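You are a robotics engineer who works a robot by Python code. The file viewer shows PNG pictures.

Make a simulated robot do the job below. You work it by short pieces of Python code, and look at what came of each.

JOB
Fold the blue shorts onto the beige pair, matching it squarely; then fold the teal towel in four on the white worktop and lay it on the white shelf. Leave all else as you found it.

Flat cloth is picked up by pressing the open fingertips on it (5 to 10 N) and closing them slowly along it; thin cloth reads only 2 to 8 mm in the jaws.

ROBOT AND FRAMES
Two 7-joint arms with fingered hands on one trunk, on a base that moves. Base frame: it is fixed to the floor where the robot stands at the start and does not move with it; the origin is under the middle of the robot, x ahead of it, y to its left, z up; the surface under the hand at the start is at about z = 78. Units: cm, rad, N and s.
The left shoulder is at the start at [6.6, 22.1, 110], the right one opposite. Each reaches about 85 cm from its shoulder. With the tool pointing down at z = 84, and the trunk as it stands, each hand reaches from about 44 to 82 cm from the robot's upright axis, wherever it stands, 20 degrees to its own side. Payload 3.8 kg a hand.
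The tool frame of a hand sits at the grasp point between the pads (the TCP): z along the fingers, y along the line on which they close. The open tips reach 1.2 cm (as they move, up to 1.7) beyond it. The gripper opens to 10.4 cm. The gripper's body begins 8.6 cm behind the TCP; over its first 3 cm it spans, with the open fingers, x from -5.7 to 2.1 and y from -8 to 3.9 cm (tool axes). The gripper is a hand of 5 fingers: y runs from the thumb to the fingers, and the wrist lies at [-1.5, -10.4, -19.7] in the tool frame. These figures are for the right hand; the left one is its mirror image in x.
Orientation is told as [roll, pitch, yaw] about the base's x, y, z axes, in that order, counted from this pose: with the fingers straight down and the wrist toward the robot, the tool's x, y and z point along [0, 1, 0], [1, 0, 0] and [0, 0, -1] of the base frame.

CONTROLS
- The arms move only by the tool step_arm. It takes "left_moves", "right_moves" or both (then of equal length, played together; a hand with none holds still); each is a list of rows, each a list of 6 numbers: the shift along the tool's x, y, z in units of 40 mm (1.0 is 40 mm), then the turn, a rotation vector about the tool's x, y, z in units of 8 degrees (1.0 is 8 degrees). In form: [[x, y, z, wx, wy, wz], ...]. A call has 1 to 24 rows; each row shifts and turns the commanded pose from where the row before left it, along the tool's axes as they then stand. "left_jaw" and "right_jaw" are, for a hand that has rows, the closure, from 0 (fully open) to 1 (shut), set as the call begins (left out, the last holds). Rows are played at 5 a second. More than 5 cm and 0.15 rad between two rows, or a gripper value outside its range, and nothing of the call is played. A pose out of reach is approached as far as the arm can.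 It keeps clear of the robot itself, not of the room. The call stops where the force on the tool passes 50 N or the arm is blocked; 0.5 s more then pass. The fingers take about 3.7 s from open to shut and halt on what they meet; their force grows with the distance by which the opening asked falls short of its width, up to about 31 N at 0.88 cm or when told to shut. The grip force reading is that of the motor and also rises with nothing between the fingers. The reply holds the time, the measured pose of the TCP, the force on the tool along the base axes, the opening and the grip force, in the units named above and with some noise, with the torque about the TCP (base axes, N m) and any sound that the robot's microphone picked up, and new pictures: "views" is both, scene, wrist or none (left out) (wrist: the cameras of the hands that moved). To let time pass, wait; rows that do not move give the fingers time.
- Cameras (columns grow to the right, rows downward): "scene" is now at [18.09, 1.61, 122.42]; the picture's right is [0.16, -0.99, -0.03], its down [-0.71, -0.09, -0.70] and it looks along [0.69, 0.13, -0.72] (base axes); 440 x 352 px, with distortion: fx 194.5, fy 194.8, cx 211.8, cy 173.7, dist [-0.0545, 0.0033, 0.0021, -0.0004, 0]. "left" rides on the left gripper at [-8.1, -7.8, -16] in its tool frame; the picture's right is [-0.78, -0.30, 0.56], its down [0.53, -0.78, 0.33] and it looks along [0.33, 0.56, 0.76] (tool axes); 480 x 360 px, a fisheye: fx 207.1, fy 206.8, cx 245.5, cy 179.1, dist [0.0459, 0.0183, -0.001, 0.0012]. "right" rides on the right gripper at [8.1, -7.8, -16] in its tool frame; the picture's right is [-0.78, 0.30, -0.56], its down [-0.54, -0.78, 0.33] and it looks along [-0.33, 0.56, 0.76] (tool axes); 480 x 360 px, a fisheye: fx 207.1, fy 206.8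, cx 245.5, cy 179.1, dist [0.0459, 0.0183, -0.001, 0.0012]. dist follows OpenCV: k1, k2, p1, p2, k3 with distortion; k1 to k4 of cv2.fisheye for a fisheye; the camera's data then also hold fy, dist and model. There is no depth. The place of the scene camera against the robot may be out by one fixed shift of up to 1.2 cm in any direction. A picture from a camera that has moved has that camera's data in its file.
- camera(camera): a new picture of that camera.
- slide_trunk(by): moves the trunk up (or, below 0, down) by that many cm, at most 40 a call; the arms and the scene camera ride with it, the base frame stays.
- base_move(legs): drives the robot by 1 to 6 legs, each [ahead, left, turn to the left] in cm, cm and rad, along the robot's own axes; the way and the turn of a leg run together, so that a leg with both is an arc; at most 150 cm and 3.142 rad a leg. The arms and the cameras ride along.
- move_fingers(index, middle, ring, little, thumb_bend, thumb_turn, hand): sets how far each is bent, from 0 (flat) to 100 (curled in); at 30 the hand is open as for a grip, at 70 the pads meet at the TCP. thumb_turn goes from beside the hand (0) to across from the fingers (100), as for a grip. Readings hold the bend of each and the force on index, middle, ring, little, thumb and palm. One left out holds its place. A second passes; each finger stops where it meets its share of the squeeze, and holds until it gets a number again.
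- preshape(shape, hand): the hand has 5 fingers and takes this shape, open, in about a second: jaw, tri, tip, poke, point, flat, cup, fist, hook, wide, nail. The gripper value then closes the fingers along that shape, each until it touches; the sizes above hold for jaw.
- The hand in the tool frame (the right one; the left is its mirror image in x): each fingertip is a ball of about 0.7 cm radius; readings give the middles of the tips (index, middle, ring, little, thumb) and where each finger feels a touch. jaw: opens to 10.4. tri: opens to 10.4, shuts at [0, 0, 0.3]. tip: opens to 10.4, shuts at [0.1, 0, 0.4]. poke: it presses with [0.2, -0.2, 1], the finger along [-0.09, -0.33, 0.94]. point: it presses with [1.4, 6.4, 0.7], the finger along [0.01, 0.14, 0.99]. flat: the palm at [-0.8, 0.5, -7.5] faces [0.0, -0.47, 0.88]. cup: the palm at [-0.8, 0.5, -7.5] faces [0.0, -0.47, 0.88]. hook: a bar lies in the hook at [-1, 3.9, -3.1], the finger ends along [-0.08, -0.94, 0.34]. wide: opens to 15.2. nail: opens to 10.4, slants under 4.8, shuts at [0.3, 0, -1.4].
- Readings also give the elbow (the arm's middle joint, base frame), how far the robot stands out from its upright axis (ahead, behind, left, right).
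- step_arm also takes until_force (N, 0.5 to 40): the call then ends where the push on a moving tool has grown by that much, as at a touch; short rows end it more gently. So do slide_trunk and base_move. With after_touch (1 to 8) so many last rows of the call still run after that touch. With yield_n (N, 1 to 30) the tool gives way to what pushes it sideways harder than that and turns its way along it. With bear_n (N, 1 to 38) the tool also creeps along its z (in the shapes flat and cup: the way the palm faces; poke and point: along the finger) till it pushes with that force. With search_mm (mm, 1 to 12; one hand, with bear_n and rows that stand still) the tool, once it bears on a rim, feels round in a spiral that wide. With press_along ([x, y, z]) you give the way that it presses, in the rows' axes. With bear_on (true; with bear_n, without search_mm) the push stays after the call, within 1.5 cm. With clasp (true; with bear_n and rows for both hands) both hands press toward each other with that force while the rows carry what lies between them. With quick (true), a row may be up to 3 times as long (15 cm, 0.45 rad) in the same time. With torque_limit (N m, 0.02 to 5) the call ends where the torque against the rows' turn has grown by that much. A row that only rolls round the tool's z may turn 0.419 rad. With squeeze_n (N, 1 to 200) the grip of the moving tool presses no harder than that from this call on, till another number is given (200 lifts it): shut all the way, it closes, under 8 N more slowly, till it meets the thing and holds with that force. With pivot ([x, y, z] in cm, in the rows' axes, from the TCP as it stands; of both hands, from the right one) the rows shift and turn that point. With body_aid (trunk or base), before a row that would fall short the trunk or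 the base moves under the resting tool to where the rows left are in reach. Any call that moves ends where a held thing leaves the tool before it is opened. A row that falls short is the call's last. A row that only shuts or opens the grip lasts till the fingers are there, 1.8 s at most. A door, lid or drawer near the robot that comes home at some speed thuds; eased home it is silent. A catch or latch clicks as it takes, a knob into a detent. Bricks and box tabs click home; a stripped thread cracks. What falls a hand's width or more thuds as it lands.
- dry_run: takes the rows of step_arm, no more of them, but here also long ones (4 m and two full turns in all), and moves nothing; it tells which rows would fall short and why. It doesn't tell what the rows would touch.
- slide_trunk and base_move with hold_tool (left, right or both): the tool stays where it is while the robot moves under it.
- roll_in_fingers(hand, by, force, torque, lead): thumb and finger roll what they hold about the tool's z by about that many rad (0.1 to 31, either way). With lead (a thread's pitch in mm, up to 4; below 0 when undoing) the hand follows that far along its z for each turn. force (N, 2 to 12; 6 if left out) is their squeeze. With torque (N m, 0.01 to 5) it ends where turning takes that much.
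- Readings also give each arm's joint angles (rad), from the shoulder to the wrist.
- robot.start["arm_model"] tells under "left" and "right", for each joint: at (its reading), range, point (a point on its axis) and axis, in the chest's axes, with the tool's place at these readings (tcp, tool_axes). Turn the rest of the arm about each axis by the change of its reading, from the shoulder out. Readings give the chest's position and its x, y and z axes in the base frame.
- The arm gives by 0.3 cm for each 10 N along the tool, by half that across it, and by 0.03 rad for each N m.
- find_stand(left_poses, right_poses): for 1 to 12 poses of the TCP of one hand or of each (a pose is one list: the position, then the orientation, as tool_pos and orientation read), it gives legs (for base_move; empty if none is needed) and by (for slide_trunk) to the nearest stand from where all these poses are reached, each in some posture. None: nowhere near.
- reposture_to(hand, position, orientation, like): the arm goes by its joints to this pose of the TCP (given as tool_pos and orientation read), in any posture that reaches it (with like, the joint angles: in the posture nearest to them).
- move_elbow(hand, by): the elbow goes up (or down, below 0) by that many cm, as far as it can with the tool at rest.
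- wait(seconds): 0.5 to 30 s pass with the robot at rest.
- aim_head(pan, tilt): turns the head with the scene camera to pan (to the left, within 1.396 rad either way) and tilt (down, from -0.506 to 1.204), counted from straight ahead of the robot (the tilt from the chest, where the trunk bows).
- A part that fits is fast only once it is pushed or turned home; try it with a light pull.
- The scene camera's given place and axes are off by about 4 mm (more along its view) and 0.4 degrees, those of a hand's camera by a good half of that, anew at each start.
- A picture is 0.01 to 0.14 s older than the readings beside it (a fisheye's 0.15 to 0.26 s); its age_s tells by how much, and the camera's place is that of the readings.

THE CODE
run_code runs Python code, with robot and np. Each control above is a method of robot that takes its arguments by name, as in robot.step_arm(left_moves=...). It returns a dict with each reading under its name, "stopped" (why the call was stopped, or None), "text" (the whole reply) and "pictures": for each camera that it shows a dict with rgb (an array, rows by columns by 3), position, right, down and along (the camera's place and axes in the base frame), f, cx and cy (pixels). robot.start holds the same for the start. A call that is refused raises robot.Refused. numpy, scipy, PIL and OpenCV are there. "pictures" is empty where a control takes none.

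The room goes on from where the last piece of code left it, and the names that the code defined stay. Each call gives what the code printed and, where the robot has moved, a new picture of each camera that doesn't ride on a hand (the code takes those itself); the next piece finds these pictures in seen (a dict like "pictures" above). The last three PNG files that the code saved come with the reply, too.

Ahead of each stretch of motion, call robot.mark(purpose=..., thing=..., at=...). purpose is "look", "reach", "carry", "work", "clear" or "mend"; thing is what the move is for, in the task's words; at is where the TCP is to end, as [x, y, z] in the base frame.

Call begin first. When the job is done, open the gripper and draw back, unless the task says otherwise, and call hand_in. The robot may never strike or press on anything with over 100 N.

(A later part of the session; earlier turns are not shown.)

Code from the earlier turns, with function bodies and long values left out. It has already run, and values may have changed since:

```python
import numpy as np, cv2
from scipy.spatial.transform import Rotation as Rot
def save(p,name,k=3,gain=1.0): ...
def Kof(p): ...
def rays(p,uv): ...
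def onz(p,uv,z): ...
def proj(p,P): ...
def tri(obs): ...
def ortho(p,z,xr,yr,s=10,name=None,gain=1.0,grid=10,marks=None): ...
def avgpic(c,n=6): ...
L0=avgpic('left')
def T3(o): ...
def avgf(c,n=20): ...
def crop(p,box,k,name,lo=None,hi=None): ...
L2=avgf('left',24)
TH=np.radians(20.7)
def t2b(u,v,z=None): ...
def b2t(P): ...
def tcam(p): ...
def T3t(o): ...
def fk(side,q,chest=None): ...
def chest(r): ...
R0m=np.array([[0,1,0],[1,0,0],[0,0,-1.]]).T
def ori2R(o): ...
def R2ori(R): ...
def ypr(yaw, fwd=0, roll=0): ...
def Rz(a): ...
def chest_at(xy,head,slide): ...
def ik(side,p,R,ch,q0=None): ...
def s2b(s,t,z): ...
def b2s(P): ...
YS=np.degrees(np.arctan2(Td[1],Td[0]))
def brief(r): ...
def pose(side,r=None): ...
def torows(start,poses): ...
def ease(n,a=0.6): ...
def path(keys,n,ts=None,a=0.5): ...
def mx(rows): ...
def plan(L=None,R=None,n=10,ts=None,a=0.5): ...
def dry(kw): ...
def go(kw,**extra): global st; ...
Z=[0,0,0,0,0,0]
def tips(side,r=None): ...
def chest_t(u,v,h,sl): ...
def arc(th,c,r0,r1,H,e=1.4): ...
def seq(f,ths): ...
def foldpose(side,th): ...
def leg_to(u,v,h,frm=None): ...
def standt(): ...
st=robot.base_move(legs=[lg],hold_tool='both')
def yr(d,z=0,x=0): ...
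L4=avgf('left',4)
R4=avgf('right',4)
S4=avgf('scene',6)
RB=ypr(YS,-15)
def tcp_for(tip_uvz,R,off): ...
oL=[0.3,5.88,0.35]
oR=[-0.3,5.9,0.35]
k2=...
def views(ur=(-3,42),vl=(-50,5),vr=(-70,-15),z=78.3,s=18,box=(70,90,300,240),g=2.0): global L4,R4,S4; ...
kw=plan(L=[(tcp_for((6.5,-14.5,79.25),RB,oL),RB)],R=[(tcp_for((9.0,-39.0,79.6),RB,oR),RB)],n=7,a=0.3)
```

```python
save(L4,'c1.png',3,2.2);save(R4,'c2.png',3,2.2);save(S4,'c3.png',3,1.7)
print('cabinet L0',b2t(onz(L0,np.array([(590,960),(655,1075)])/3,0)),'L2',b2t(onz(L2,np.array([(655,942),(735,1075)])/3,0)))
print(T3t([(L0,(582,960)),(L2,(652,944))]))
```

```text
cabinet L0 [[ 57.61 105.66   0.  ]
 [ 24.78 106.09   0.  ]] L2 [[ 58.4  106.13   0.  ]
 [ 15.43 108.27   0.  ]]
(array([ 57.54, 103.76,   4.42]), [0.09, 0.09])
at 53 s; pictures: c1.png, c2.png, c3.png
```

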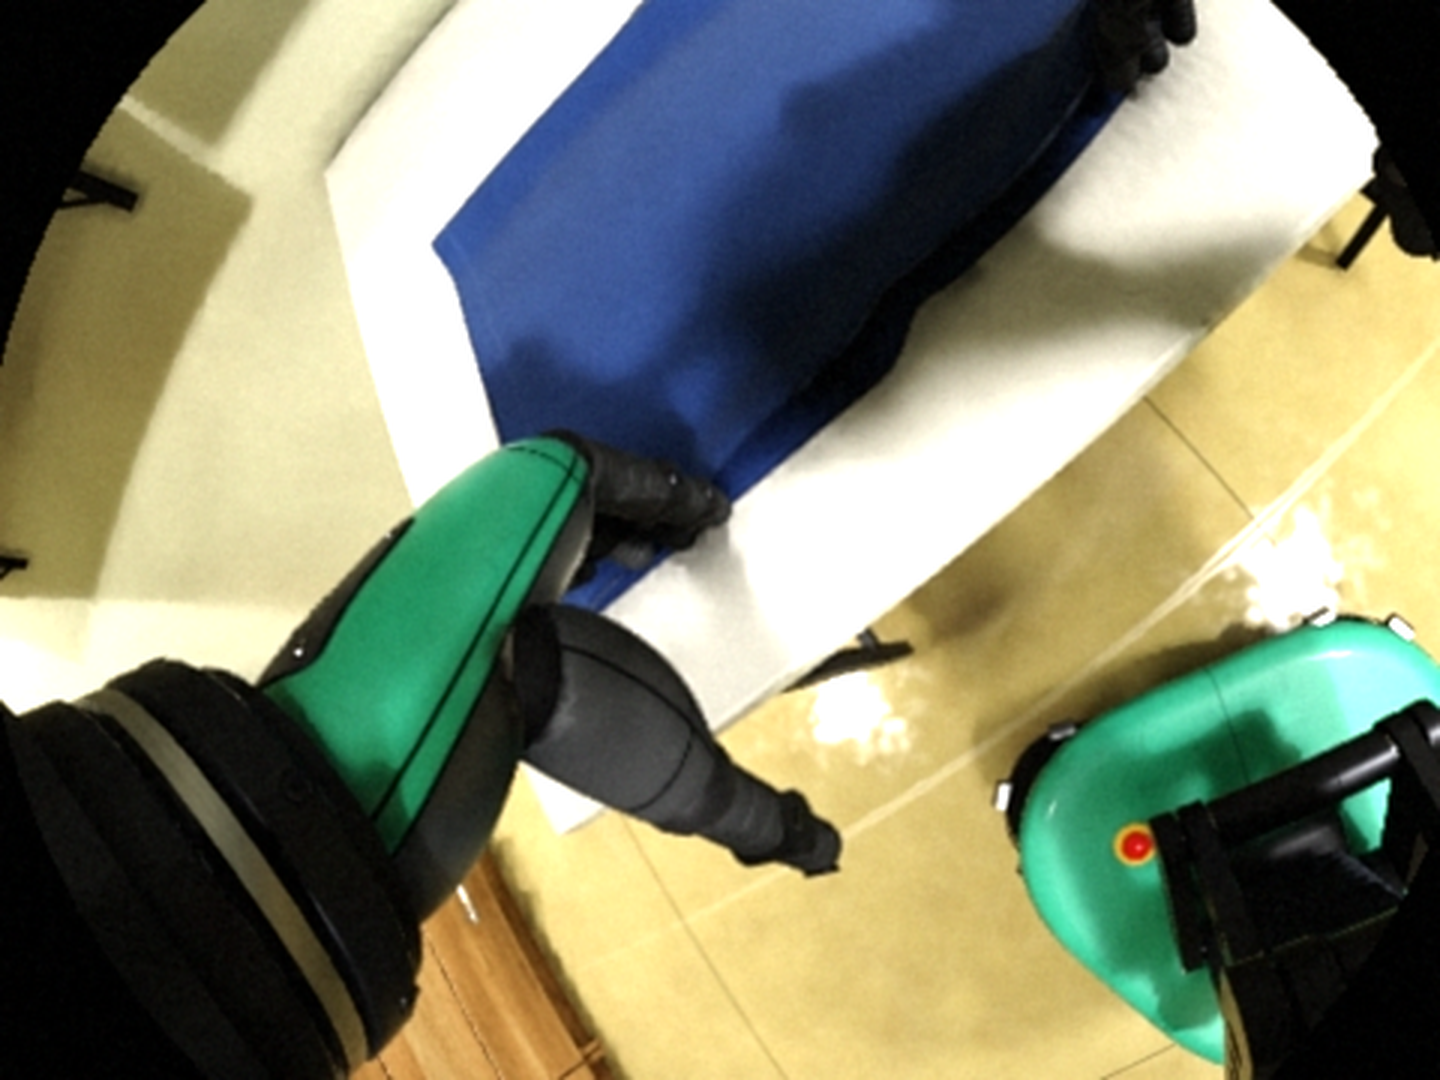

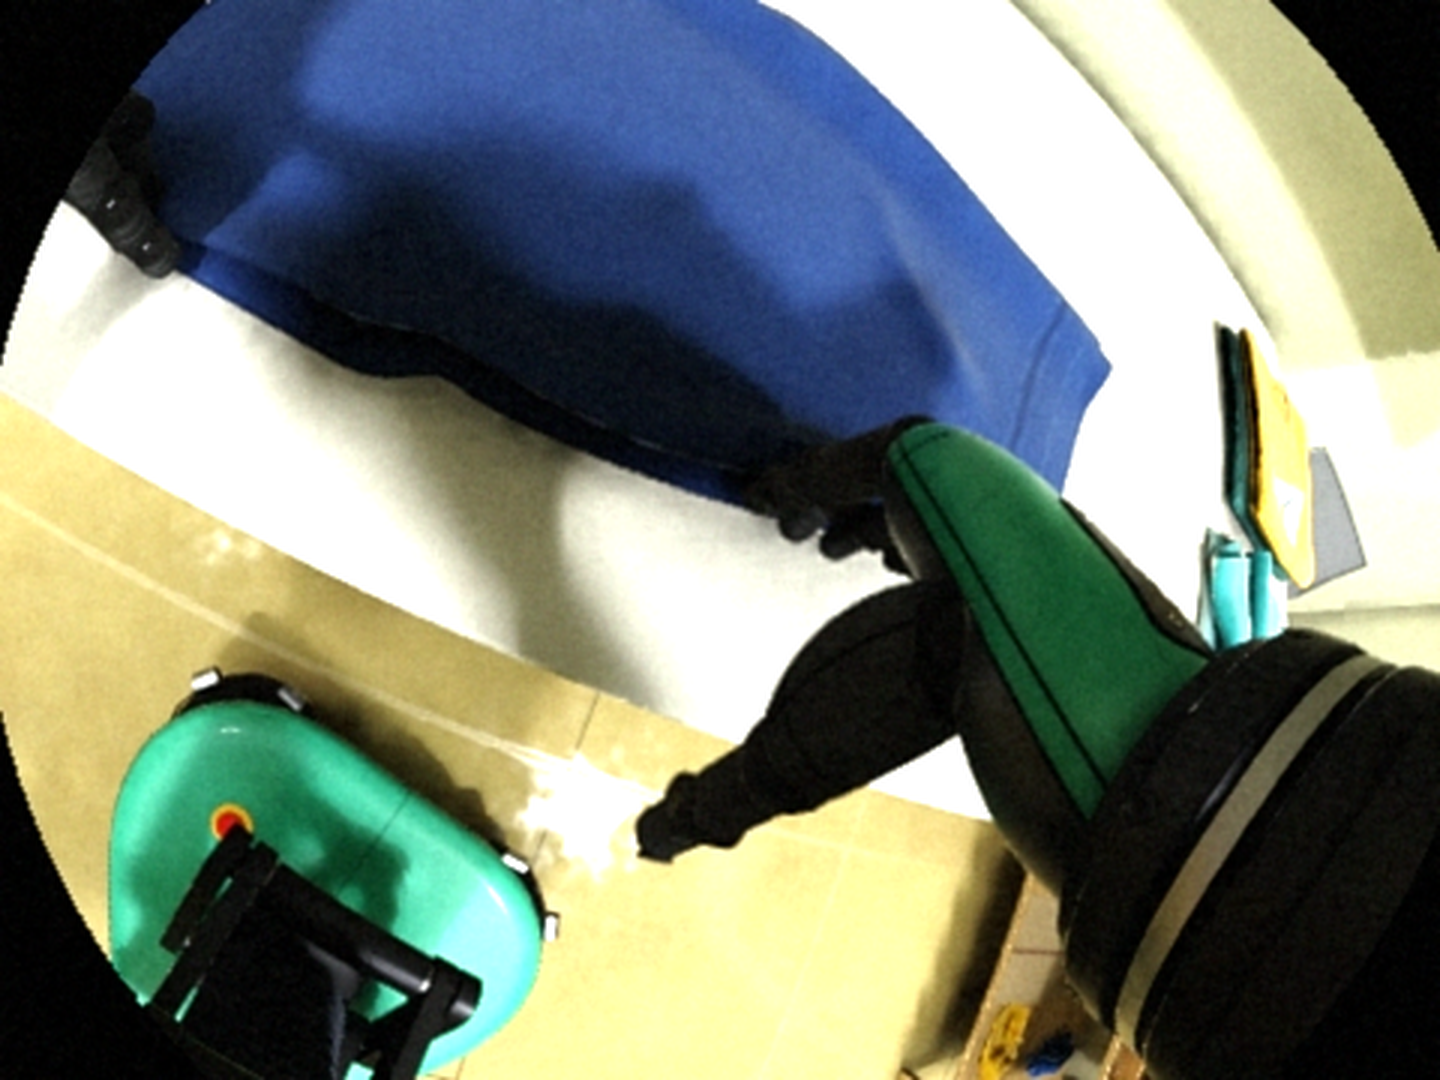

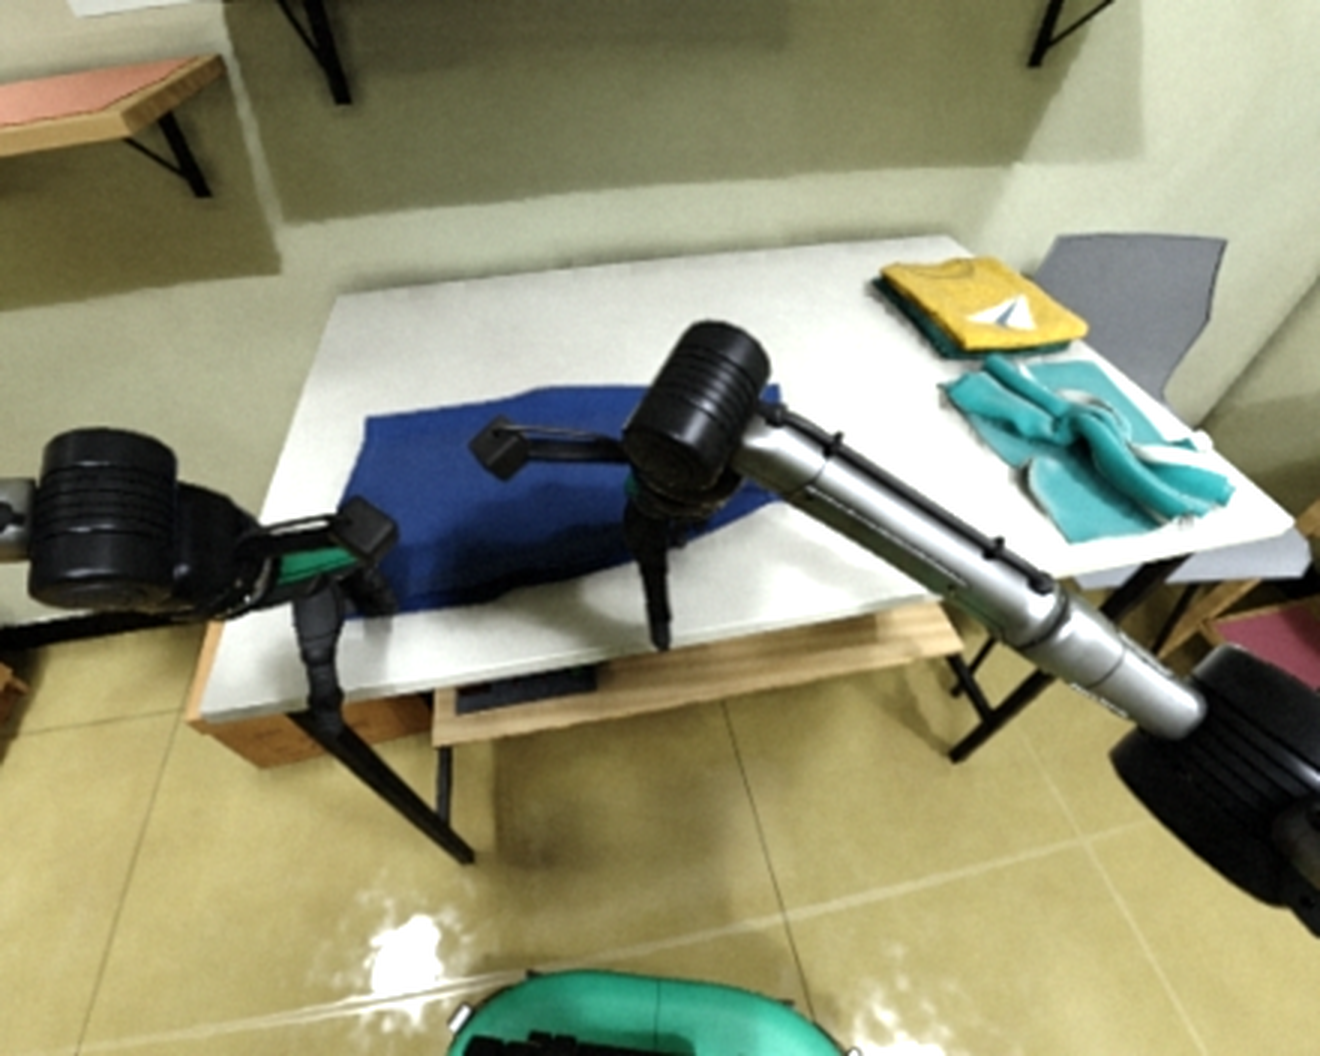

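```python
def b2r(P):
    x,y,a=st['robot x, y, heading']; return (np.array(P)-[x,y,0])@Rz(a)
for nm,o in {'bar L':[(L4,(1160,814)),(R4,(232,835)),(S4,(470,1045))],'bar L2':[(L4,(1160,814)),(R4,(232,835))],'bar R':[(L4,(1432,703)),(R4,(478,985))],'estop':[(L4,(1135,845)),(R4,(230,823))],
  'rollerL out':[(L4,(1003,795)),(R4,(205,680))],'rollerL in':[(L4,(1062,733)),(R4,(290,697))],'rollerR in':[(L4,(1318,616)),(R4,(515,863))],'rollerR out':[(L4,(1401,628)),(R4,(551,925))]}.items():
    X,e=T3(o); print(nm,b2r(X),e)
print('foot',T3t([(L4,(912,649)),(S4,(470,861))]), b2t(onz(S4,[(470/3,863/3)],0)),b2t(onz(L4,[(912/3,649/3)],0)))
print('outline L',b2r(onz(L4,np.array([(1025,860),(1040,780),(1100,718),(1210,668),(1340,622),(1410,645),(1060,940),(1200,1050)])/3,13)))
print('outline R',b2r(onz(R4,np.array([(108,880),(120,780),(190,705),(270,705),(405,790),(510,875),(542,940),(510,1020)])/3,13)))
pS=tcam(S4)
for z in [12,16,20,25]: print(z,onz(pS,np.array([(434,746),(962,652),(443,825),(990,720)])/3,z))
```

```text
bar L [16.2  14.19 48.61] [1.89, 2.75, 4.62]
bar L2 [15.2  12.21 42.46] [0.08, 0.08]
bar R [ 13.15 -15.59  37.9 ] [0.57, 0.57]
estop [ 1.17 14.31 10.26] [0.49, 0.49]
rollerL out [ 9.98 31.34 -4.98] [0.26, 0.26]
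rollerL in [16.45 19.34 -6.09] [0.47, 0.47]
rollerR in [ 18.2  -23.46   0.44] [0.07, 0.07]
rollerR out [ 10.41 -37.33  -4.18] [0.5, 0.5]
foot (array([ 4.48, -2.3 , -3.31]), [0.4, 0.4]) [[ 3.06 -2.9   0.  ]] [[ 4.13 -3.34  0.  ]]
outline L [[  4.28  28.47  13.  ]
 [ 14.36  23.25  13.  ]
 [ 19.44  13.22  13.  ]
 [ 20.01  -2.39  13.  ]
 [ 18.28 -20.92  13.  ]
 [ 11.48 -29.12  13.  ]
 [ -8.59  27.13  13.  ]
 [-31.86  12.57  13.  ]]
outline R [[-14.93  22.98  13.  ]
 [ -2.45  28.88  13.  ]
 [ 11.74  27.22  13.  ]
 [ 18.75  19.11  13.  ]
 [ 20.95  -1.29  13.  ]
 [ 19.2  -19.87  13.  ]
 [ 13.18 -29.57  13.  ]
 [ -0.46 -33.04  13.  ]]
12 [[  21.48    1.03   12.  ]
 [  21.46 -106.14   12.  ]
 [   7.15   -1.11   12.  ]
 [   7.07 -104.02   12.  ]]
16 [[  19.82   -0.18   16.  ]
 [  19.79 -103.41   16.  ]
 [   6.02   -2.24   16.  ]
 [   5.93 -101.37   16.  ]]
20 [[  18.16   -1.4    20.  ]
 [  18.13 -100.68   20.  ]
 [   4.88   -3.38   20.  ]
 [   4.8   -98.72   20.  ]]
25 [[ 16.08  -2.91  25.  ]
 [ 16.05 -97.27  25.  ]
 [  3.46  -4.79  25.  ]
 [  3.38 -95.41  25.  ]]
at 53 s; pictures: none, as the robot has not moved
```

```python
def Rx(a): return Rot.from_euler('x',a,degrees=True).as_matrix()
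def Ry(a): return Rot.from_euler('y',a,degrees=True).as_matrix()
def Rzd(a): return Rot.from_euler('z',a,degrees=True).as_matrix()
THd=np.degrees(TH)
def pair(u,v,z,yaw_t,fwd=0,sep=21.6,toe=6,roll=5):
    c=t2b(u,v,z); Y=Rzd(yaw_t+THd); out={}
    for s,g in (('left',1),('right',-1)):
        out[s]=(c+Y@np.array([0,g*sep/2,0]),Y@Ry(-fwd)@Rzd(-g*toe)@Rx(-g*roll)@R0m)
    return out
qL0=[0.95,0.87,-0.28,2.0,0.9,-1.5,0.8];qR0=[0.9,0.6,-0.6,1.9,0.6,-1.4,0.6]
def test(stand,sl,poses):
    ch=chest_t(*stand,sl); print('stand',stand,sl)
    for P in poses:
        a=ik('left',*P['left'],ch,qL0); b=ik('right',*P['right'],ch,qR0)
        print('   ',a[0],round(a[1],1),b[0],round(b[1],1))
G2=pair(22,-29.3,79.5,-95.6)
print(b2t(G2['left'][0]),b2t(G2['right'][0]))
for stand in [(-28,8,-55),(-24,14,-60),(-20,20,-62)]:
    test(stand,-1,[G2,pair(16,-27,95,-85,35),pair(12,-24,108,-70,45)])
test((-15,-33,4),27.3,[pair(63,-17.5,144,-2,60),pair(52,-17,131,-2,50),pair(42.5,-17,123,-2,45),pair(33,-17,124,-2,45)])
```

```text
[ 32.75 -30.35  79.5 ] [ 11.25 -28.25  79.5 ]
stand (-28, 8, -55) -1
    [ 1.1   0.52 -0.4   0.97  1.17 -1.37 -0.79] 0.0 [ 0.99 -0.2  -1.03  1.38 -0.08 -1.9   1.56] 0.0
    [ 0.51  0.67  0.11  1.88  1.33 -1.06 -0.48] 0.0 [ 2.11 -0.06 -1.89  1.87  0.84 -1.98  2.23] 0.0
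    [ 0.43  0.7   0.33  2.36  1.02 -1.12  0.06] 0.0 [ 1.06 -0.08 -1.02  2.21 -0.65 -1.98  0.71] 0.0
stand (-24, 14, -60) -1
    [ 1.09  0.53 -0.42  1.02  1.14 -1.32 -0.67] 0.0 [ 0.99 -0.13 -1.    1.42 -0.05 -1.82  1.46] 0.0
    [ 0.51  0.78 -0.01  1.94  1.23 -0.9  -0.28] 0.0 [ 1.91  0.13 -1.78  1.96  0.52 -1.98  1.99] 0.0
    [ 0.46  0.82  0.19  2.4   0.82 -1.06  0.32] 0.0 [ 1.25  0.2  -1.03  2.27 -0.26 -1.93  0.93] 0.0
stand (-20, 20, -62) -1
    [ 1.16  0.43 -0.48  0.93  1.08 -1.26 -0.61] 0.0 [ 1.   -0.02 -0.94  1.46  0.   -1.75  1.36] 0.0
    [ 0.68  0.85 -0.3   1.91  1.08 -0.76 -0.05] 0.0 [ 1.05  0.21 -1.08  2.03 -0.39 -1.87  1.13] 0.0
    [ 0.71  0.94 -0.18  2.36  0.6  -1.04  0.61] 0.0 [ 1.16  0.36 -0.87  2.31 -0.16 -1.75  0.88] 0.0
stand (-15, -33, 4) 27.3
    [ 1.32  0.43 -0.71  0.92  0.87 -0.29 -0.03] 0.0 [ 1.36  0.02 -0.86  0.92 -0.34 -0.69  1.05] 0.0
    [ 0.8   0.7  -0.53  1.59  0.51 -0.52  0.38] 0.0 [ 0.99  0.21 -0.91  1.54 -0.31 -1.05  1.02] 0.0
    [ 0.37  0.85 -0.35  1.95  0.37 -0.55  0.55] 0.0 [ 0.77  0.32 -1.01  1.86 -0.4  -1.24  1.1 ] 0.0
    [-0.08  0.81  0.04  2.3   0.43 -0.65  0.44] 0.0 [ 0.72  0.37 -1.12  2.16 -0.47 -1.5   1.1 ] 0.0
at 53 s; pictures: none, as the robot has not moved
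```

```python
def carry_from(P,stand):
    # poses to take now so that after driving to `stand` the hands are at P
    x,y,a=st['robot x, y, heading']; g=t2b(stand[0],stand[1]); ag=np.radians(stand[2])+TH
    M=Rz(a-ag)
    return {s:(M@(p-np.r_[g,0])+[x,y,0],M@R) for s,(p,R) in P.items()}
C=(-22,17,-60)
Pn=carry_from(pair(22,-29.3,85.5,-95.6),C)
pl,Rl=pose('left');pr,Rr=pose('right')
kw=plan(L=[(pl+[1,0,4],Rl),Pn['left']],R=[(pr+[1,0,3.5],Rr),Pn['right']],n=13,ts=[0,0.17,1])
r=dry(kw)
if r['text'].startswith('every'):
    robot.mark(purpose='reach',thing='blue shorts',at=list(G2['left'][0]))
    go(kw,left_jaw=0.33,right_jaw=0.33)
    lg=leg_to(*C); print(lg)
    st=robot.base_move(legs=[lg]); brief(st); print(standt())
    views(ur=(-3,45),vl=(-65,0),vr=(-65,0),box=(60,40,380,280))
```

```text
{'left_moves': (np.float64(4.12), np.float64(0.108)), 'right_moves': (np.float64(1.54), np.float64(0.088))}
every row is in reach
left fingertips at the last pose, as now bent (base frame): [[61.7, 8.4, 85.2], [62.8, 9.7, 85.0], [63.8, 11.1, 85.2], [64.4, 12.6, 86.9], [52.5, 15.9, 85.3]]
right fingertips at the last pose, as now bent (base frame): [[52.1, -8.2, 85.2], [51.4, -9.7, 84.9], [50.7, -11.3, 85.2], [49.7, -12.7, 86.9], [41.1, -3.9, 85.3]]
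t 56.1 stopped: None | base [-8.65, -17.48, 0.09] trunk [-17.3, 28.3] chest [-5.89, -17.06, 109.69]
  left [57.44, 12.36, 85.46] uv [ 30.86 -23.68] ori [ -4.9   0.2 -36.2] F [-0.2, -0.1, 0.1] w 6.94 g 0.1 ff [0.0, 0.0, 0.0, 0.1, 0.1, 0.1]
     q [-1.161, 2.484, 1.031, 0.998, 2.416, -0.815, -0.688] elbow [18.88, 23.3, 112.32]
  right [46.39, -6.37, 85.48] uv [ 13.91 -37.29] ori [  4.7   0.2 -24.3] F [0.2, 0.1, -0.1] w 6.94 g 0.0 ff [0.1, 0.0, 0.0, 0.0, 0.1, 0.0]
     q [1.41, 0.099, -1.272, 1.513, 0.51, -1.834, 1.691] elbow [27.49, -36.3, 98.99]
[-12.597449150953798, 48.91975216448982, -0.7759143960337714]
t 59.7 stopped: None | base [-6.68, 31.49, -0.684] trunk [-17.3, 28.4] chest [-3.84, 29.41, 109.67]
  left [62.04, 6.38, 85.43] uv [ 33.05 -30.9 ] ori [ -4.8   0.2 -80.4] F [0.1, -0.3, 0.3] w 6.94 g 0.0 ff [0.0, 0.0, 0.0, 0.0, 0.0, 0.1]
     q [-1.159, 2.48, 1.03, 1.004, 2.414, -0.812, -0.684] elbow [42.09, 41.3, 112.29]
  right [41.1, 0.62, 85.51] uv [ 11.43 -28.88] ori [  4.8   0.2 -68.5] F [0.3, -0.2, 0.0] w 6.94 g 0.1 ff [0.0, 0.1, 0.0, 0.1, 0.0, 0.1]
     q [1.41, 0.099, -1.271, 1.511, 0.511, -1.834, 1.689] elbow [6.7, -7.6, 98.99]
[-22.36  16.88 -59.89]
at 60 s; pictures: scene, c1.png, c2.png, c3.png
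```

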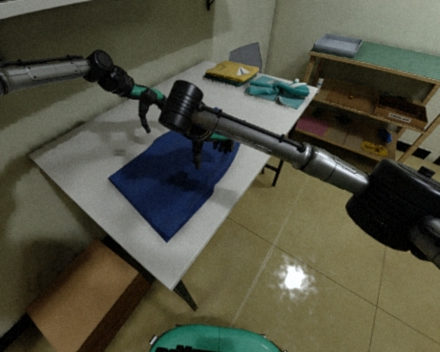

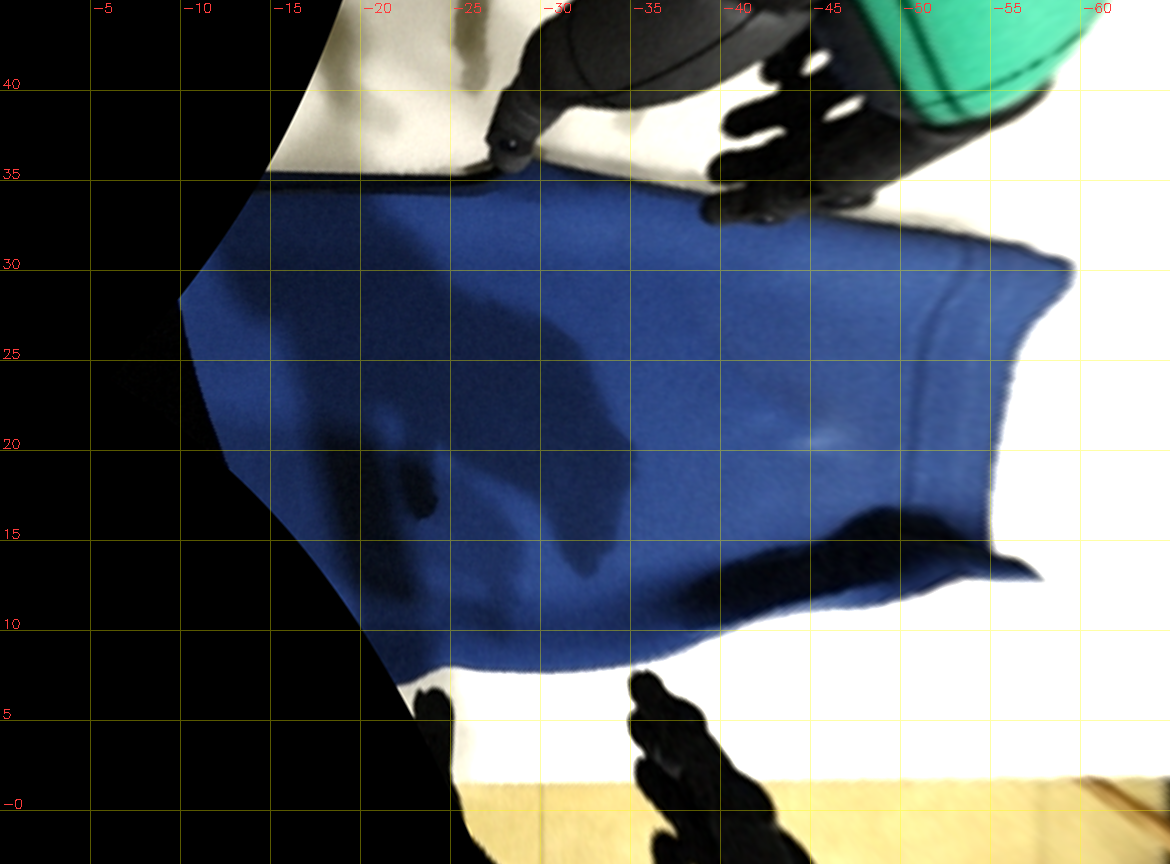

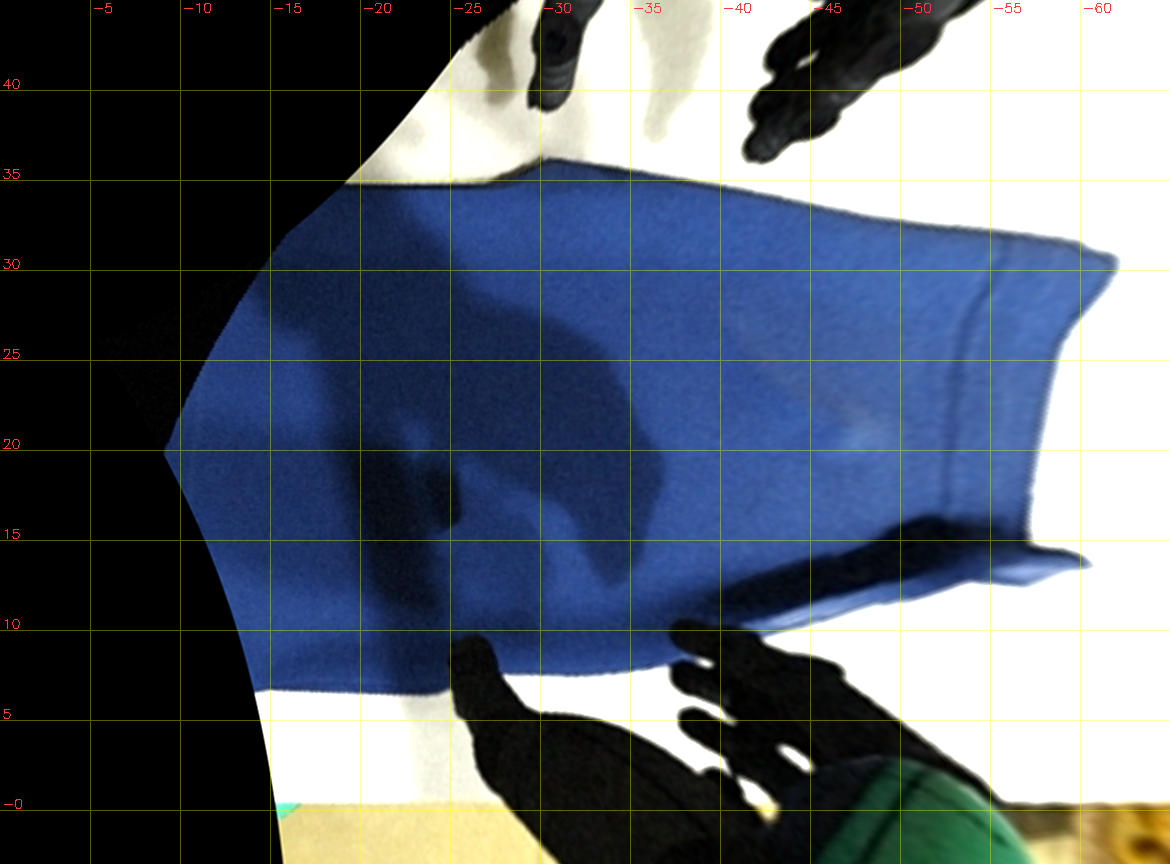

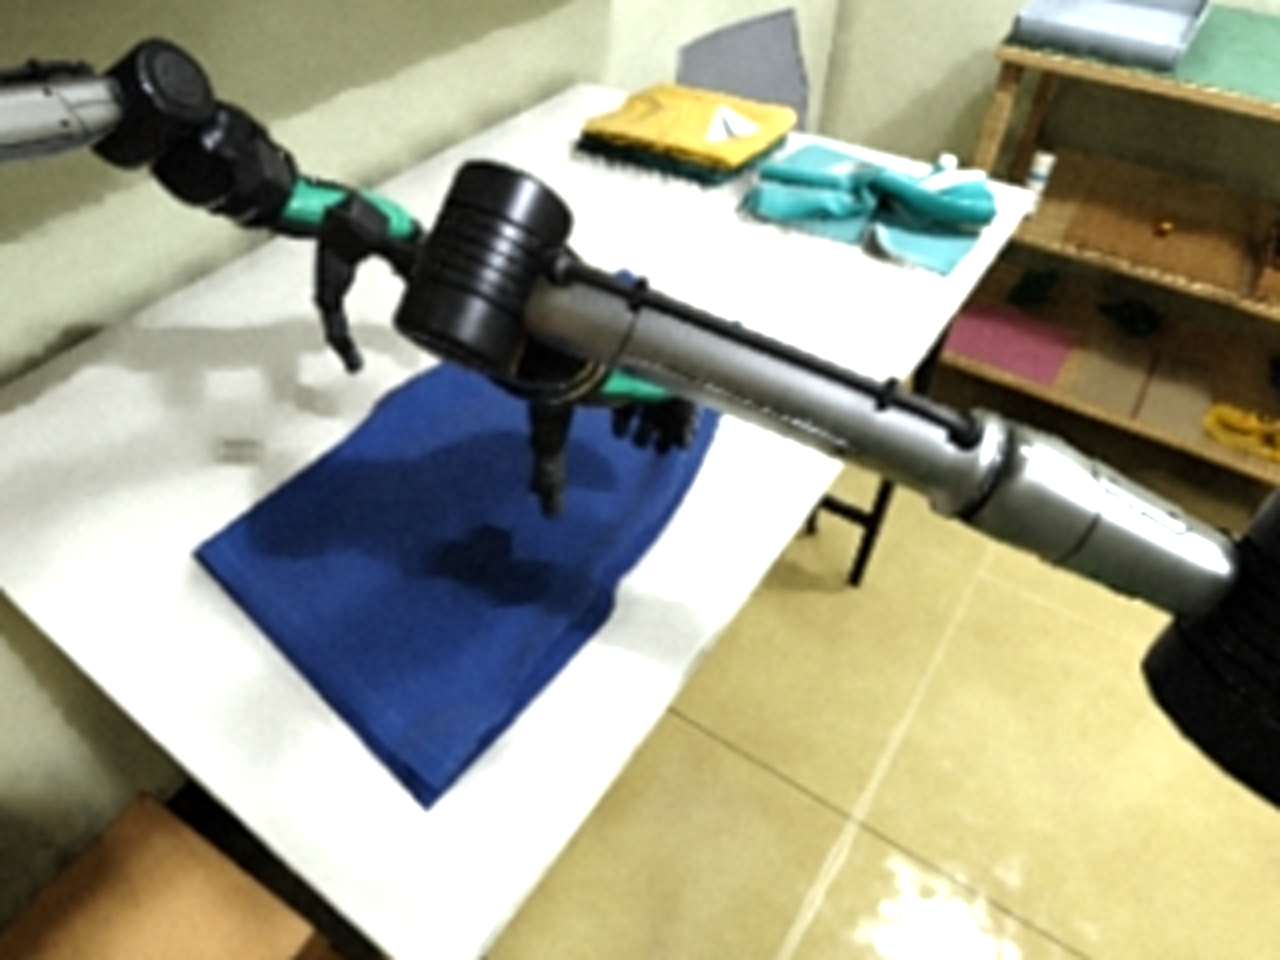

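```python
robot.mark(purpose='reach',thing='blue shorts',at=list(t2b(32.6,-30.8,79.4)))
st=robot.move_elbow(hand='left',by=-14); brief(st)
print(b2t(np.array(st['left_elbow'])))
save(R4,'c1.png',3,1.8)
```

```text
t 60.2 stopped: None | base [-6.67, 31.51, -0.684] trunk [-17.3, 28.4] chest [-3.82, 29.47, 109.67]
  left [62.04, 6.47, 85.45] uv [ 33.08 -30.81] ori [ -4.8   0.2 -80.4] F [0.2, -0.1, 0.2] w 6.94 g 0.1 ff [0.1, 0.0, 0.0, 0.0, 0.1, 0.1]
     q [-1.159, 2.48, 1.03, 1.004, 2.414, -0.812, -0.686] elbow [42.09, 41.3, 112.29]
  right [41.13, 0.71, 85.52] uv [ 11.49 -28.81] ori [  4.7   0.2 -68.5] F [0.1, -0.2, -0.1] w 6.94 g 0.1 ff [0.0, 0.0, 0.0, 0.0, 0.1, 0.0]
     q [1.41, 0.099, -1.271, 1.511, 0.511, -1.834, 1.689] elbow [6.8, -7.6, 99.08]
[ 26.73   8.82 112.29]
at 60 s; pictures: scene, c1.png
```

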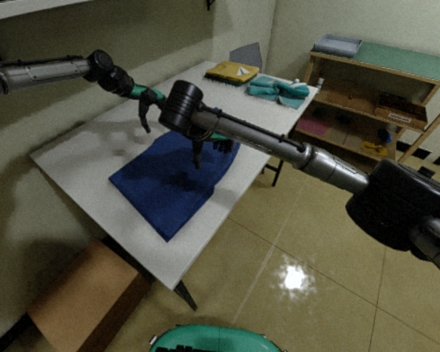

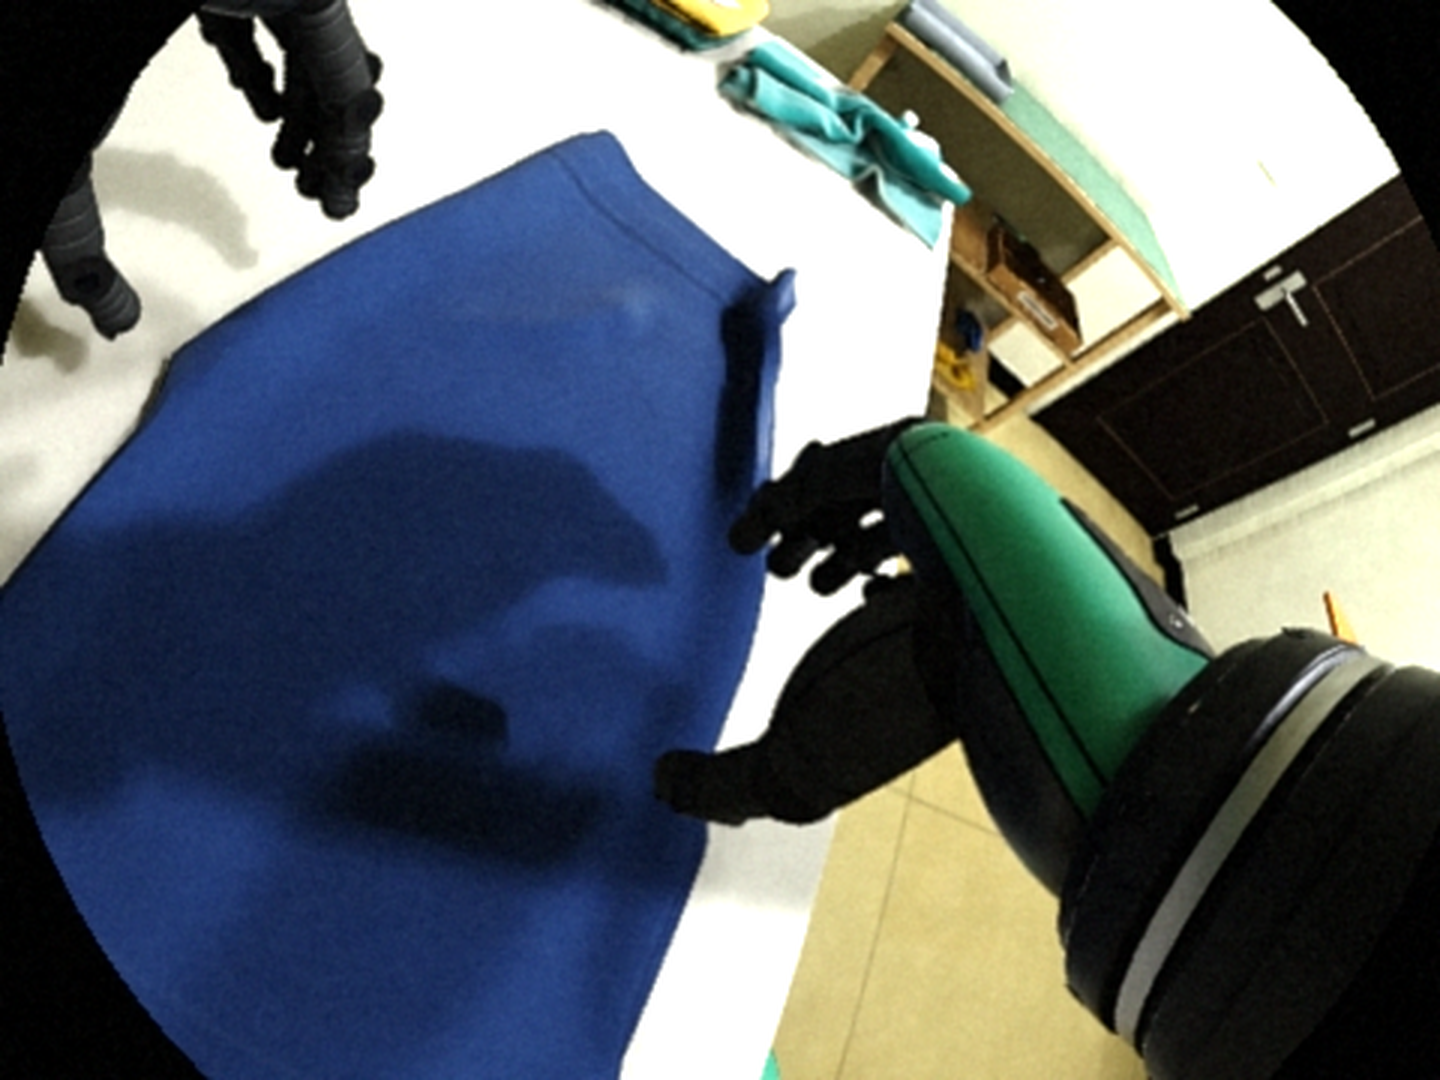

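```python
print(st['text'][:300])
ch=chest(st)
def r2b(p,R=None):
    x,y,a=st['robot x, y, heading']; P=Rz(a)@np.array(p,float)+[x,y,0]
    return P if R is None else (P,Rz(a)@R)
G2L=(t2b(32.6,-30.8,84.5),G2['left'][1])
qg,e=ik('left',*G2L,ch,[1.1,0.55,-0.4,1.0,1.1,-1.3,-0.6]); print('goal',qg,e)
def simjoint(side,q0,q1,n=9):
    for t in np.linspace(0,1,n):
        q=(1-t)*np.array(q0)+t*np.array(q1); tcp,TR,P,A=fk(side,q,ch)
        print('   tcp',b2t(tcp),'wrist',b2t(P[5]),'elbow',b2t(P[3]),'zdir',TR[:,2])
q=np.array(st['left_joint angles']); p0=pose('left')
for tgt in [r2b((44,31,87),ypr(-25))]:
    qq=q.copy()
    for p,R in path([p0,tgt],14): qq,e=ik('left',p,R,ch,qq)
    print(b2t(tgt[0]),qq,e); simjoint('left',qq,qg)
    r=dry(plan(L=[tgt],n=10))
```

```text
clock: 60.2
left_tool_pos: [62.04, 6.47, 85.45]
left_orientation: [-0.084, 0.004, -1.403]
left_wrist_force: [0.2, -0.1, 0.2]
left_torque: [0.03, 0.03, -0.02]
left_width: 6.94
left_gripper_force: 0.1
left_shape: jaw
left_bend: [43.0, 43.0, 43.0, 43.0, 44.0, 99.0]
left_finger forces: [0.1, 0.0, 0.0, 0
goal [ 1.21  0.46 -0.45  1.02  1.09 -1.38 -0.58] 4.568891025063151e-06
[26.55 -5.61 87.  ] [-0.42  1.31  0.64  2.28  1.34 -1.06  0.12] 4.459895905092825e-06
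   tcp [26.55 -5.61 87.  ] wrist [ 27.11   4.93 106.73] elbow [ 24.69  37.54 102.87] zdir [ 0. -0. -1.]
   tcp [32.71 -5.54 86.53] wrist [ 32.27   5.8  105.82] elbow [23.95 37.05 99.58] zdir [ 0.01 -0.04 -1.  ]
   tcp [36.99 -5.95 85.07] wrist [ 36.48   5.95 104.01] elbow [23.53 35.23 96.3 ] zdir [-0.01 -0.08 -1.  ]
   tcp [39.4  -7.62 83.04] wrist [ 39.6    4.69 101.73] elbow [23.4  32.15 93.47] zdir [-0.05 -0.12 -0.99]
   tcp [ 40.1  -10.85  81.12] wrist [41.58  1.68 99.6 ] elbow [23.49 27.99 91.5 ] zdir [-0.09 -0.15 -0.98]
   tcp [ 39.35 -15.4   79.99] wrist [42.36 -2.98 98.36] elbow [23.67 23.03 90.69] zdir [-0.13 -0.15 -0.98]
   tcp [ 37.53 -20.7   80.09] wrist [41.95 -8.83 98.54] elbow [23.76 17.64 91.25] zdir [-0.15 -0.13 -0.98]
   tcp [ 35.11 -26.04  81.61] wrist [ 40.4  -15.16 100.44] elbow [23.58 12.22 93.24] zdir [-0.14 -0.08 -0.99]
   tcp [ 32.6 -30.8  84.5] wrist [ 37.84 -21.21 104.03] elbow [22.94  7.19 96.56] zdir [-0.09 -0.01 -1.  ]
{'left_moves': (np.float64(3.32), np.float64(0.037))}
every row is in reach
left fingertips at the last pose, as now bent (base frame): [[48.3, 23.6, 86.6], [49.8, 24.4, 86.6], [51.4, 25.1, 87.0], [52.7, 25.6, 88.3], [45.2, 31.5, 86.7]]
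at 60 s; pictures: scene
```

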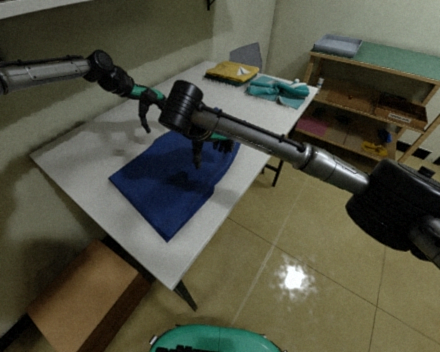

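```python
robot.mark(purpose='mend',thing='blue shorts',at=list(tgt[0]))
go(plan(L=[tgt],n=9))
print(b2t(np.array(st['left_elbow'])))
```

```text
t 62.5 stopped: None | base [-6.67, 31.51, -0.684] trunk [-17.3, 28.4] chest [-3.84, 29.51, 109.67]
  left [46.99, 27.68, 87.01] uv [26.5  -5.65] ori [ -0.1  -0.1 -64.4] F [0.1, -0.2, -0.1] w 6.94 g 0.1 ff [0.1, 0.0, 0.1, 0.1, 0.0, 0.0]
     q [-0.25, 1.243, 0.511, 2.278, 1.307, -1.136, 0.093] elbow [29.79, 66.9, 100.51]
  right [41.11, 0.72, 85.56] uv [ 11.47 -28.79] ori [  4.8   0.2 -68.5] F [0.0, -0.3, -0.3] w 6.94 g 0.1 ff [0.0, 0.0, 0.0, 0.0, 0.1, 0.0]
     q [1.41, 0.099, -1.271, 1.511, 0.511, -1.834, 1.689] elbow [6.71, -7.59, 99.12]
[ 24.28  37.11 100.51]
at 62 s; pictures: scene
```

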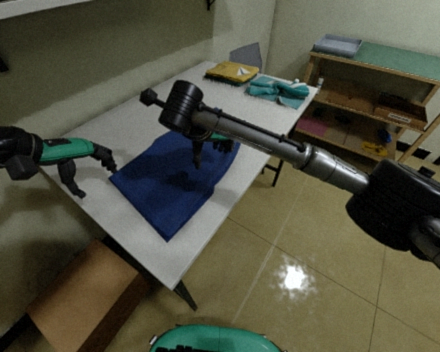

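```python
robot.mark(purpose='reach',thing='blue shorts',at=list(t2b(32.6,-30.8,79.4)))
st=robot.move_elbow(hand='left',by=-7); brief(st)
ch=chest(st); qq=np.array(st['left_joint angles'])
GLp=(t2b(32.6,-30.8,82),G2['left'][1]); GRp=(t2b(11.5,-29.6,82),G2['right'][1])
for p,R in path([pose('left'),GLp],14): qq,e=ik('left',p,R,ch,qq)
print(qq)
if qq[1]<1.2:
    kw=plan(L=[(t2b(31,-24,85.5),ypr(-76,0,-4)),GLp],R=[(t2b(11.5,-29.3,84.5),G2['right'][1]),GRp],n=11,ts=[0,0.7,1])
    r=dry(kw)
    if r['text'].startswith('every'): go(kw)
```

```text
t 63.5 stopped: None | base [-6.67, 31.51, -0.684] trunk [-17.3, 28.4] chest [-3.84, 29.53, 109.74]
  left [47.03, 27.75, 86.99] uv [26.56 -5.6 ] ori [ -0.1   0.  -64.1] F [-0.4, 0.1, 0.1] w 6.94 g 0.0 ff [0.0, 0.0, 0.0, 0.1, 0.1, 0.1]
     q [-0.009, 1.021, 0.372, 2.278, 1.194, -1.344, 0.026] elbow [28.79, 64.29, 94.29]
  right [41.12, 0.74, 85.55] uv [ 11.49 -28.78] ori [  4.7   0.1 -68.5] F [0.0, -0.2, -0.3] w 6.94 g 0.1 ff [0.0, 0.1, 0.0, 0.1, 0.0, 0.0]
     q [1.41, 0.099, -1.272, 1.51, 0.51, -1.833, 1.689] elbow [6.71, -7.59, 99.12]
[ 1.18  0.46 -0.48  0.99  1.11 -1.33 -0.6 ]
{'left_moves': (np.float64(3.05), np.float64(0.036)), 'right_moves': (np.float64(0.78), np.float64(0.002))}
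every row is in reach
left fingertips at the last pose, as now bent (base frame): [[61.5, 2.0, 81.7], [63.2, 2.3, 81.5], [64.9, 2.5, 81.8], [66.4, 2.6, 83.0], [60.8, 10.4, 81.7]]
right fingertips at the last pose, as now bent (base frame): [[43.5, -3.8, 81.6], [42.0, -4.4, 81.4], [40.4, -5.1, 81.7], [38.9, -5.5, 82.7], [40.0, 3.9, 81.6]]
t 66.1 stopped: None | base [-6.67, 31.51, -0.684] trunk [-17.3, 28.4] chest [-3.82, 29.51, 109.74]
  left [61.58, 6.28, 82.02] uv [ 32.59 -30.83] ori [ -4.9   0.2 -81. ] F [0.1, 0.1, 0.4] w 6.94 g 0.0 ff [0.0, 0.0, 0.0, 0.0, 0.0, 0.0]
     q [1.197, 0.487, -0.538, 0.991, 1.154, -1.304, -0.588] elbow [39.1, 39.11, 96.51]
  right [41.45, -0.04, 81.99] uv [ 11.52 -29.63] ori [  4.7   0.1 -69. ] F [0.2, -0.2, 0.0] w 6.94 g 0.1 ff [0.0, 0.0, 0.0, 0.0, 0.0, 0.0]
     q [1.36, 0.105, -1.302, 1.468, 0.468, -1.768, 1.702] elbow [6.19, -7.31, 97.71]
at 66 s; pictures: scene
```

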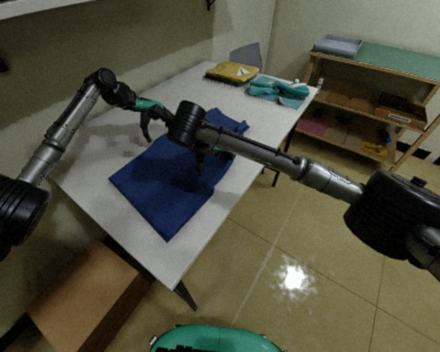

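```python
def down(sides,z0,z1,step=0.35):
    kw={}
    for s in sides:
        p,R=pose(s); zs=np.r_[np.linspace(p[2],z0,3)[1:],np.arange(z0-step,z1-1e-6,-step)]
        kw[s+'_moves']=torows((p,R),[(np.array([p[0],p[1],z]),R) for z in zs])
    return kw
both=['left','right']
go(down(both,80.3,78.5),until_force=4)
go({'left_moves':[Z]*4,'right_moves':[Z]*4},bear_n=9)
robot.mark(purpose='work',thing='blue shorts',at=list(st['left_tool_pos']))
go({'left_moves':[Z]*15,'right_moves':[Z]*15},left_jaw=1.0,right_jaw=1.0,bear_n=9)
print(st['left_fingertips'],st['right_fingertips'])
L4=avgf('left',4);R4=avgf('right',4)
save(L4,'c1.png',3,2.0);save(R4,'c2.png',3,2.0)
```

```text
t 68.2 stopped: stopped in row 7 (right hand): the force on the tool changed by as much as was asked; the commanded pose now lies on the row's line, as far along as the tool got | base [-6.66, 31.51, -0.684] trunk [-17.3, 28.3] chest [-3.87, 29.54, 109.74]
  left [61.55, 6.28, 79.51] uv [ 32.56 -30.82] ori [ -4.7  -0.1 -80.9] F [0.0, -0.2, 2.4] w 6.94 g 0.1 ff [0.1, 0.1, 0.1, 0.0, 0.0, 0.0]
     q [1.162, 0.476, -0.534, 0.967, 1.15, -1.257, -0.621] elbow [38.71, 39.11, 95.6]
  right [41.42, -0.11, 79.65] uv [ 11.47 -29.68] ori [  4.9  -0.1 -69.1] F [0.2, -0.1, 1.7] w 6.94 g 0.0 ff [0.0, 0.0, 0.0, 0.0, 0.0, 0.0]
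     q [1.319, 0.106, -1.321, 1.449, 0.429, -1.726, 1.716] elbow [5.79, -7.0, 96.49]
t 69.8 stopped: None | base [-6.66, 31.51, -0.684] trunk [-17.3, 28.3] chest [-4.0, 29.62, 109.76]
  left [61.52, 6.26, 79.3] uv [ 32.52 -30.83] ori [ -4.5  -0.6 -80.7] F [1.5, 0.7, 6.7] w 6.94 g 0.0 ff [0.0, 0.0, 0.0, 0.1, 0.1, 0.0]
     q [1.154, 0.476, -0.531, 0.969, 1.148, -1.244, -0.627] elbow [38.63, 39.1, 95.39]
  right [41.43, -0.07, 79.47] uv [ 11.49 -29.65] ori [  4.9  -0.5 -69.2] F [-1.6, -1.0, 8.6] w 6.94 g 0.0 ff [0.0, 0.1, 0.0, 0.0, 0.0, 0.0]
     q [1.316, 0.103, -1.325, 1.442, 0.422, -1.723, 1.717] elbow [5.89, -6.9, 96.49]
t 76.1 stopped: None | base [-6.67, 31.51, -0.684] trunk [-17.3, 28.3] chest [-4.01, 29.6, 109.76]
  left [61.45, 6.13, 79.44] uv [ 32.41 -30.92] ori [ -4.7  -0.4 -80.9] F [0.3, -1.2, 9.6] w 0.05 g 30.5 ff [0.0, 0.0, 0.0, 0.1, 0.0, 0.0]
     q [1.161, 0.471, -0.532, 0.96, 1.15, -1.251, -0.627] elbow [38.62, 38.9, 95.49]
  right [41.44, -0.03, 79.54] uv [ 11.52 -29.61] ori [  5.3  -0.1 -68.9] F [1.4, -1.4, 9.0] w 0.24 g 30.9 ff [0.1, 0.1, 0.0, 0.0, 0.0, 0.0]
     q [1.314, 0.105, -1.318, 1.445, 0.424, -1.717, 1.714] elbow [5.8, -7.01, 96.41]
[[-0.69, 0.92, 0.57], [0.99, 1.01, 0.37], [2.77, 0.27, 0.17], [4.1, 0.3, -1.14], [-0.28, -0.97, 0.29]] [[0.8, 0.61, 0.54], [-1.19, 0.8, 0.32], [-2.77, 0.17, -0.02], [-4.21, 3.8, -1.16], [0.1, -1.23, 0.17]]
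at 76 s; pictures: scene, c1.png, c2.png
```

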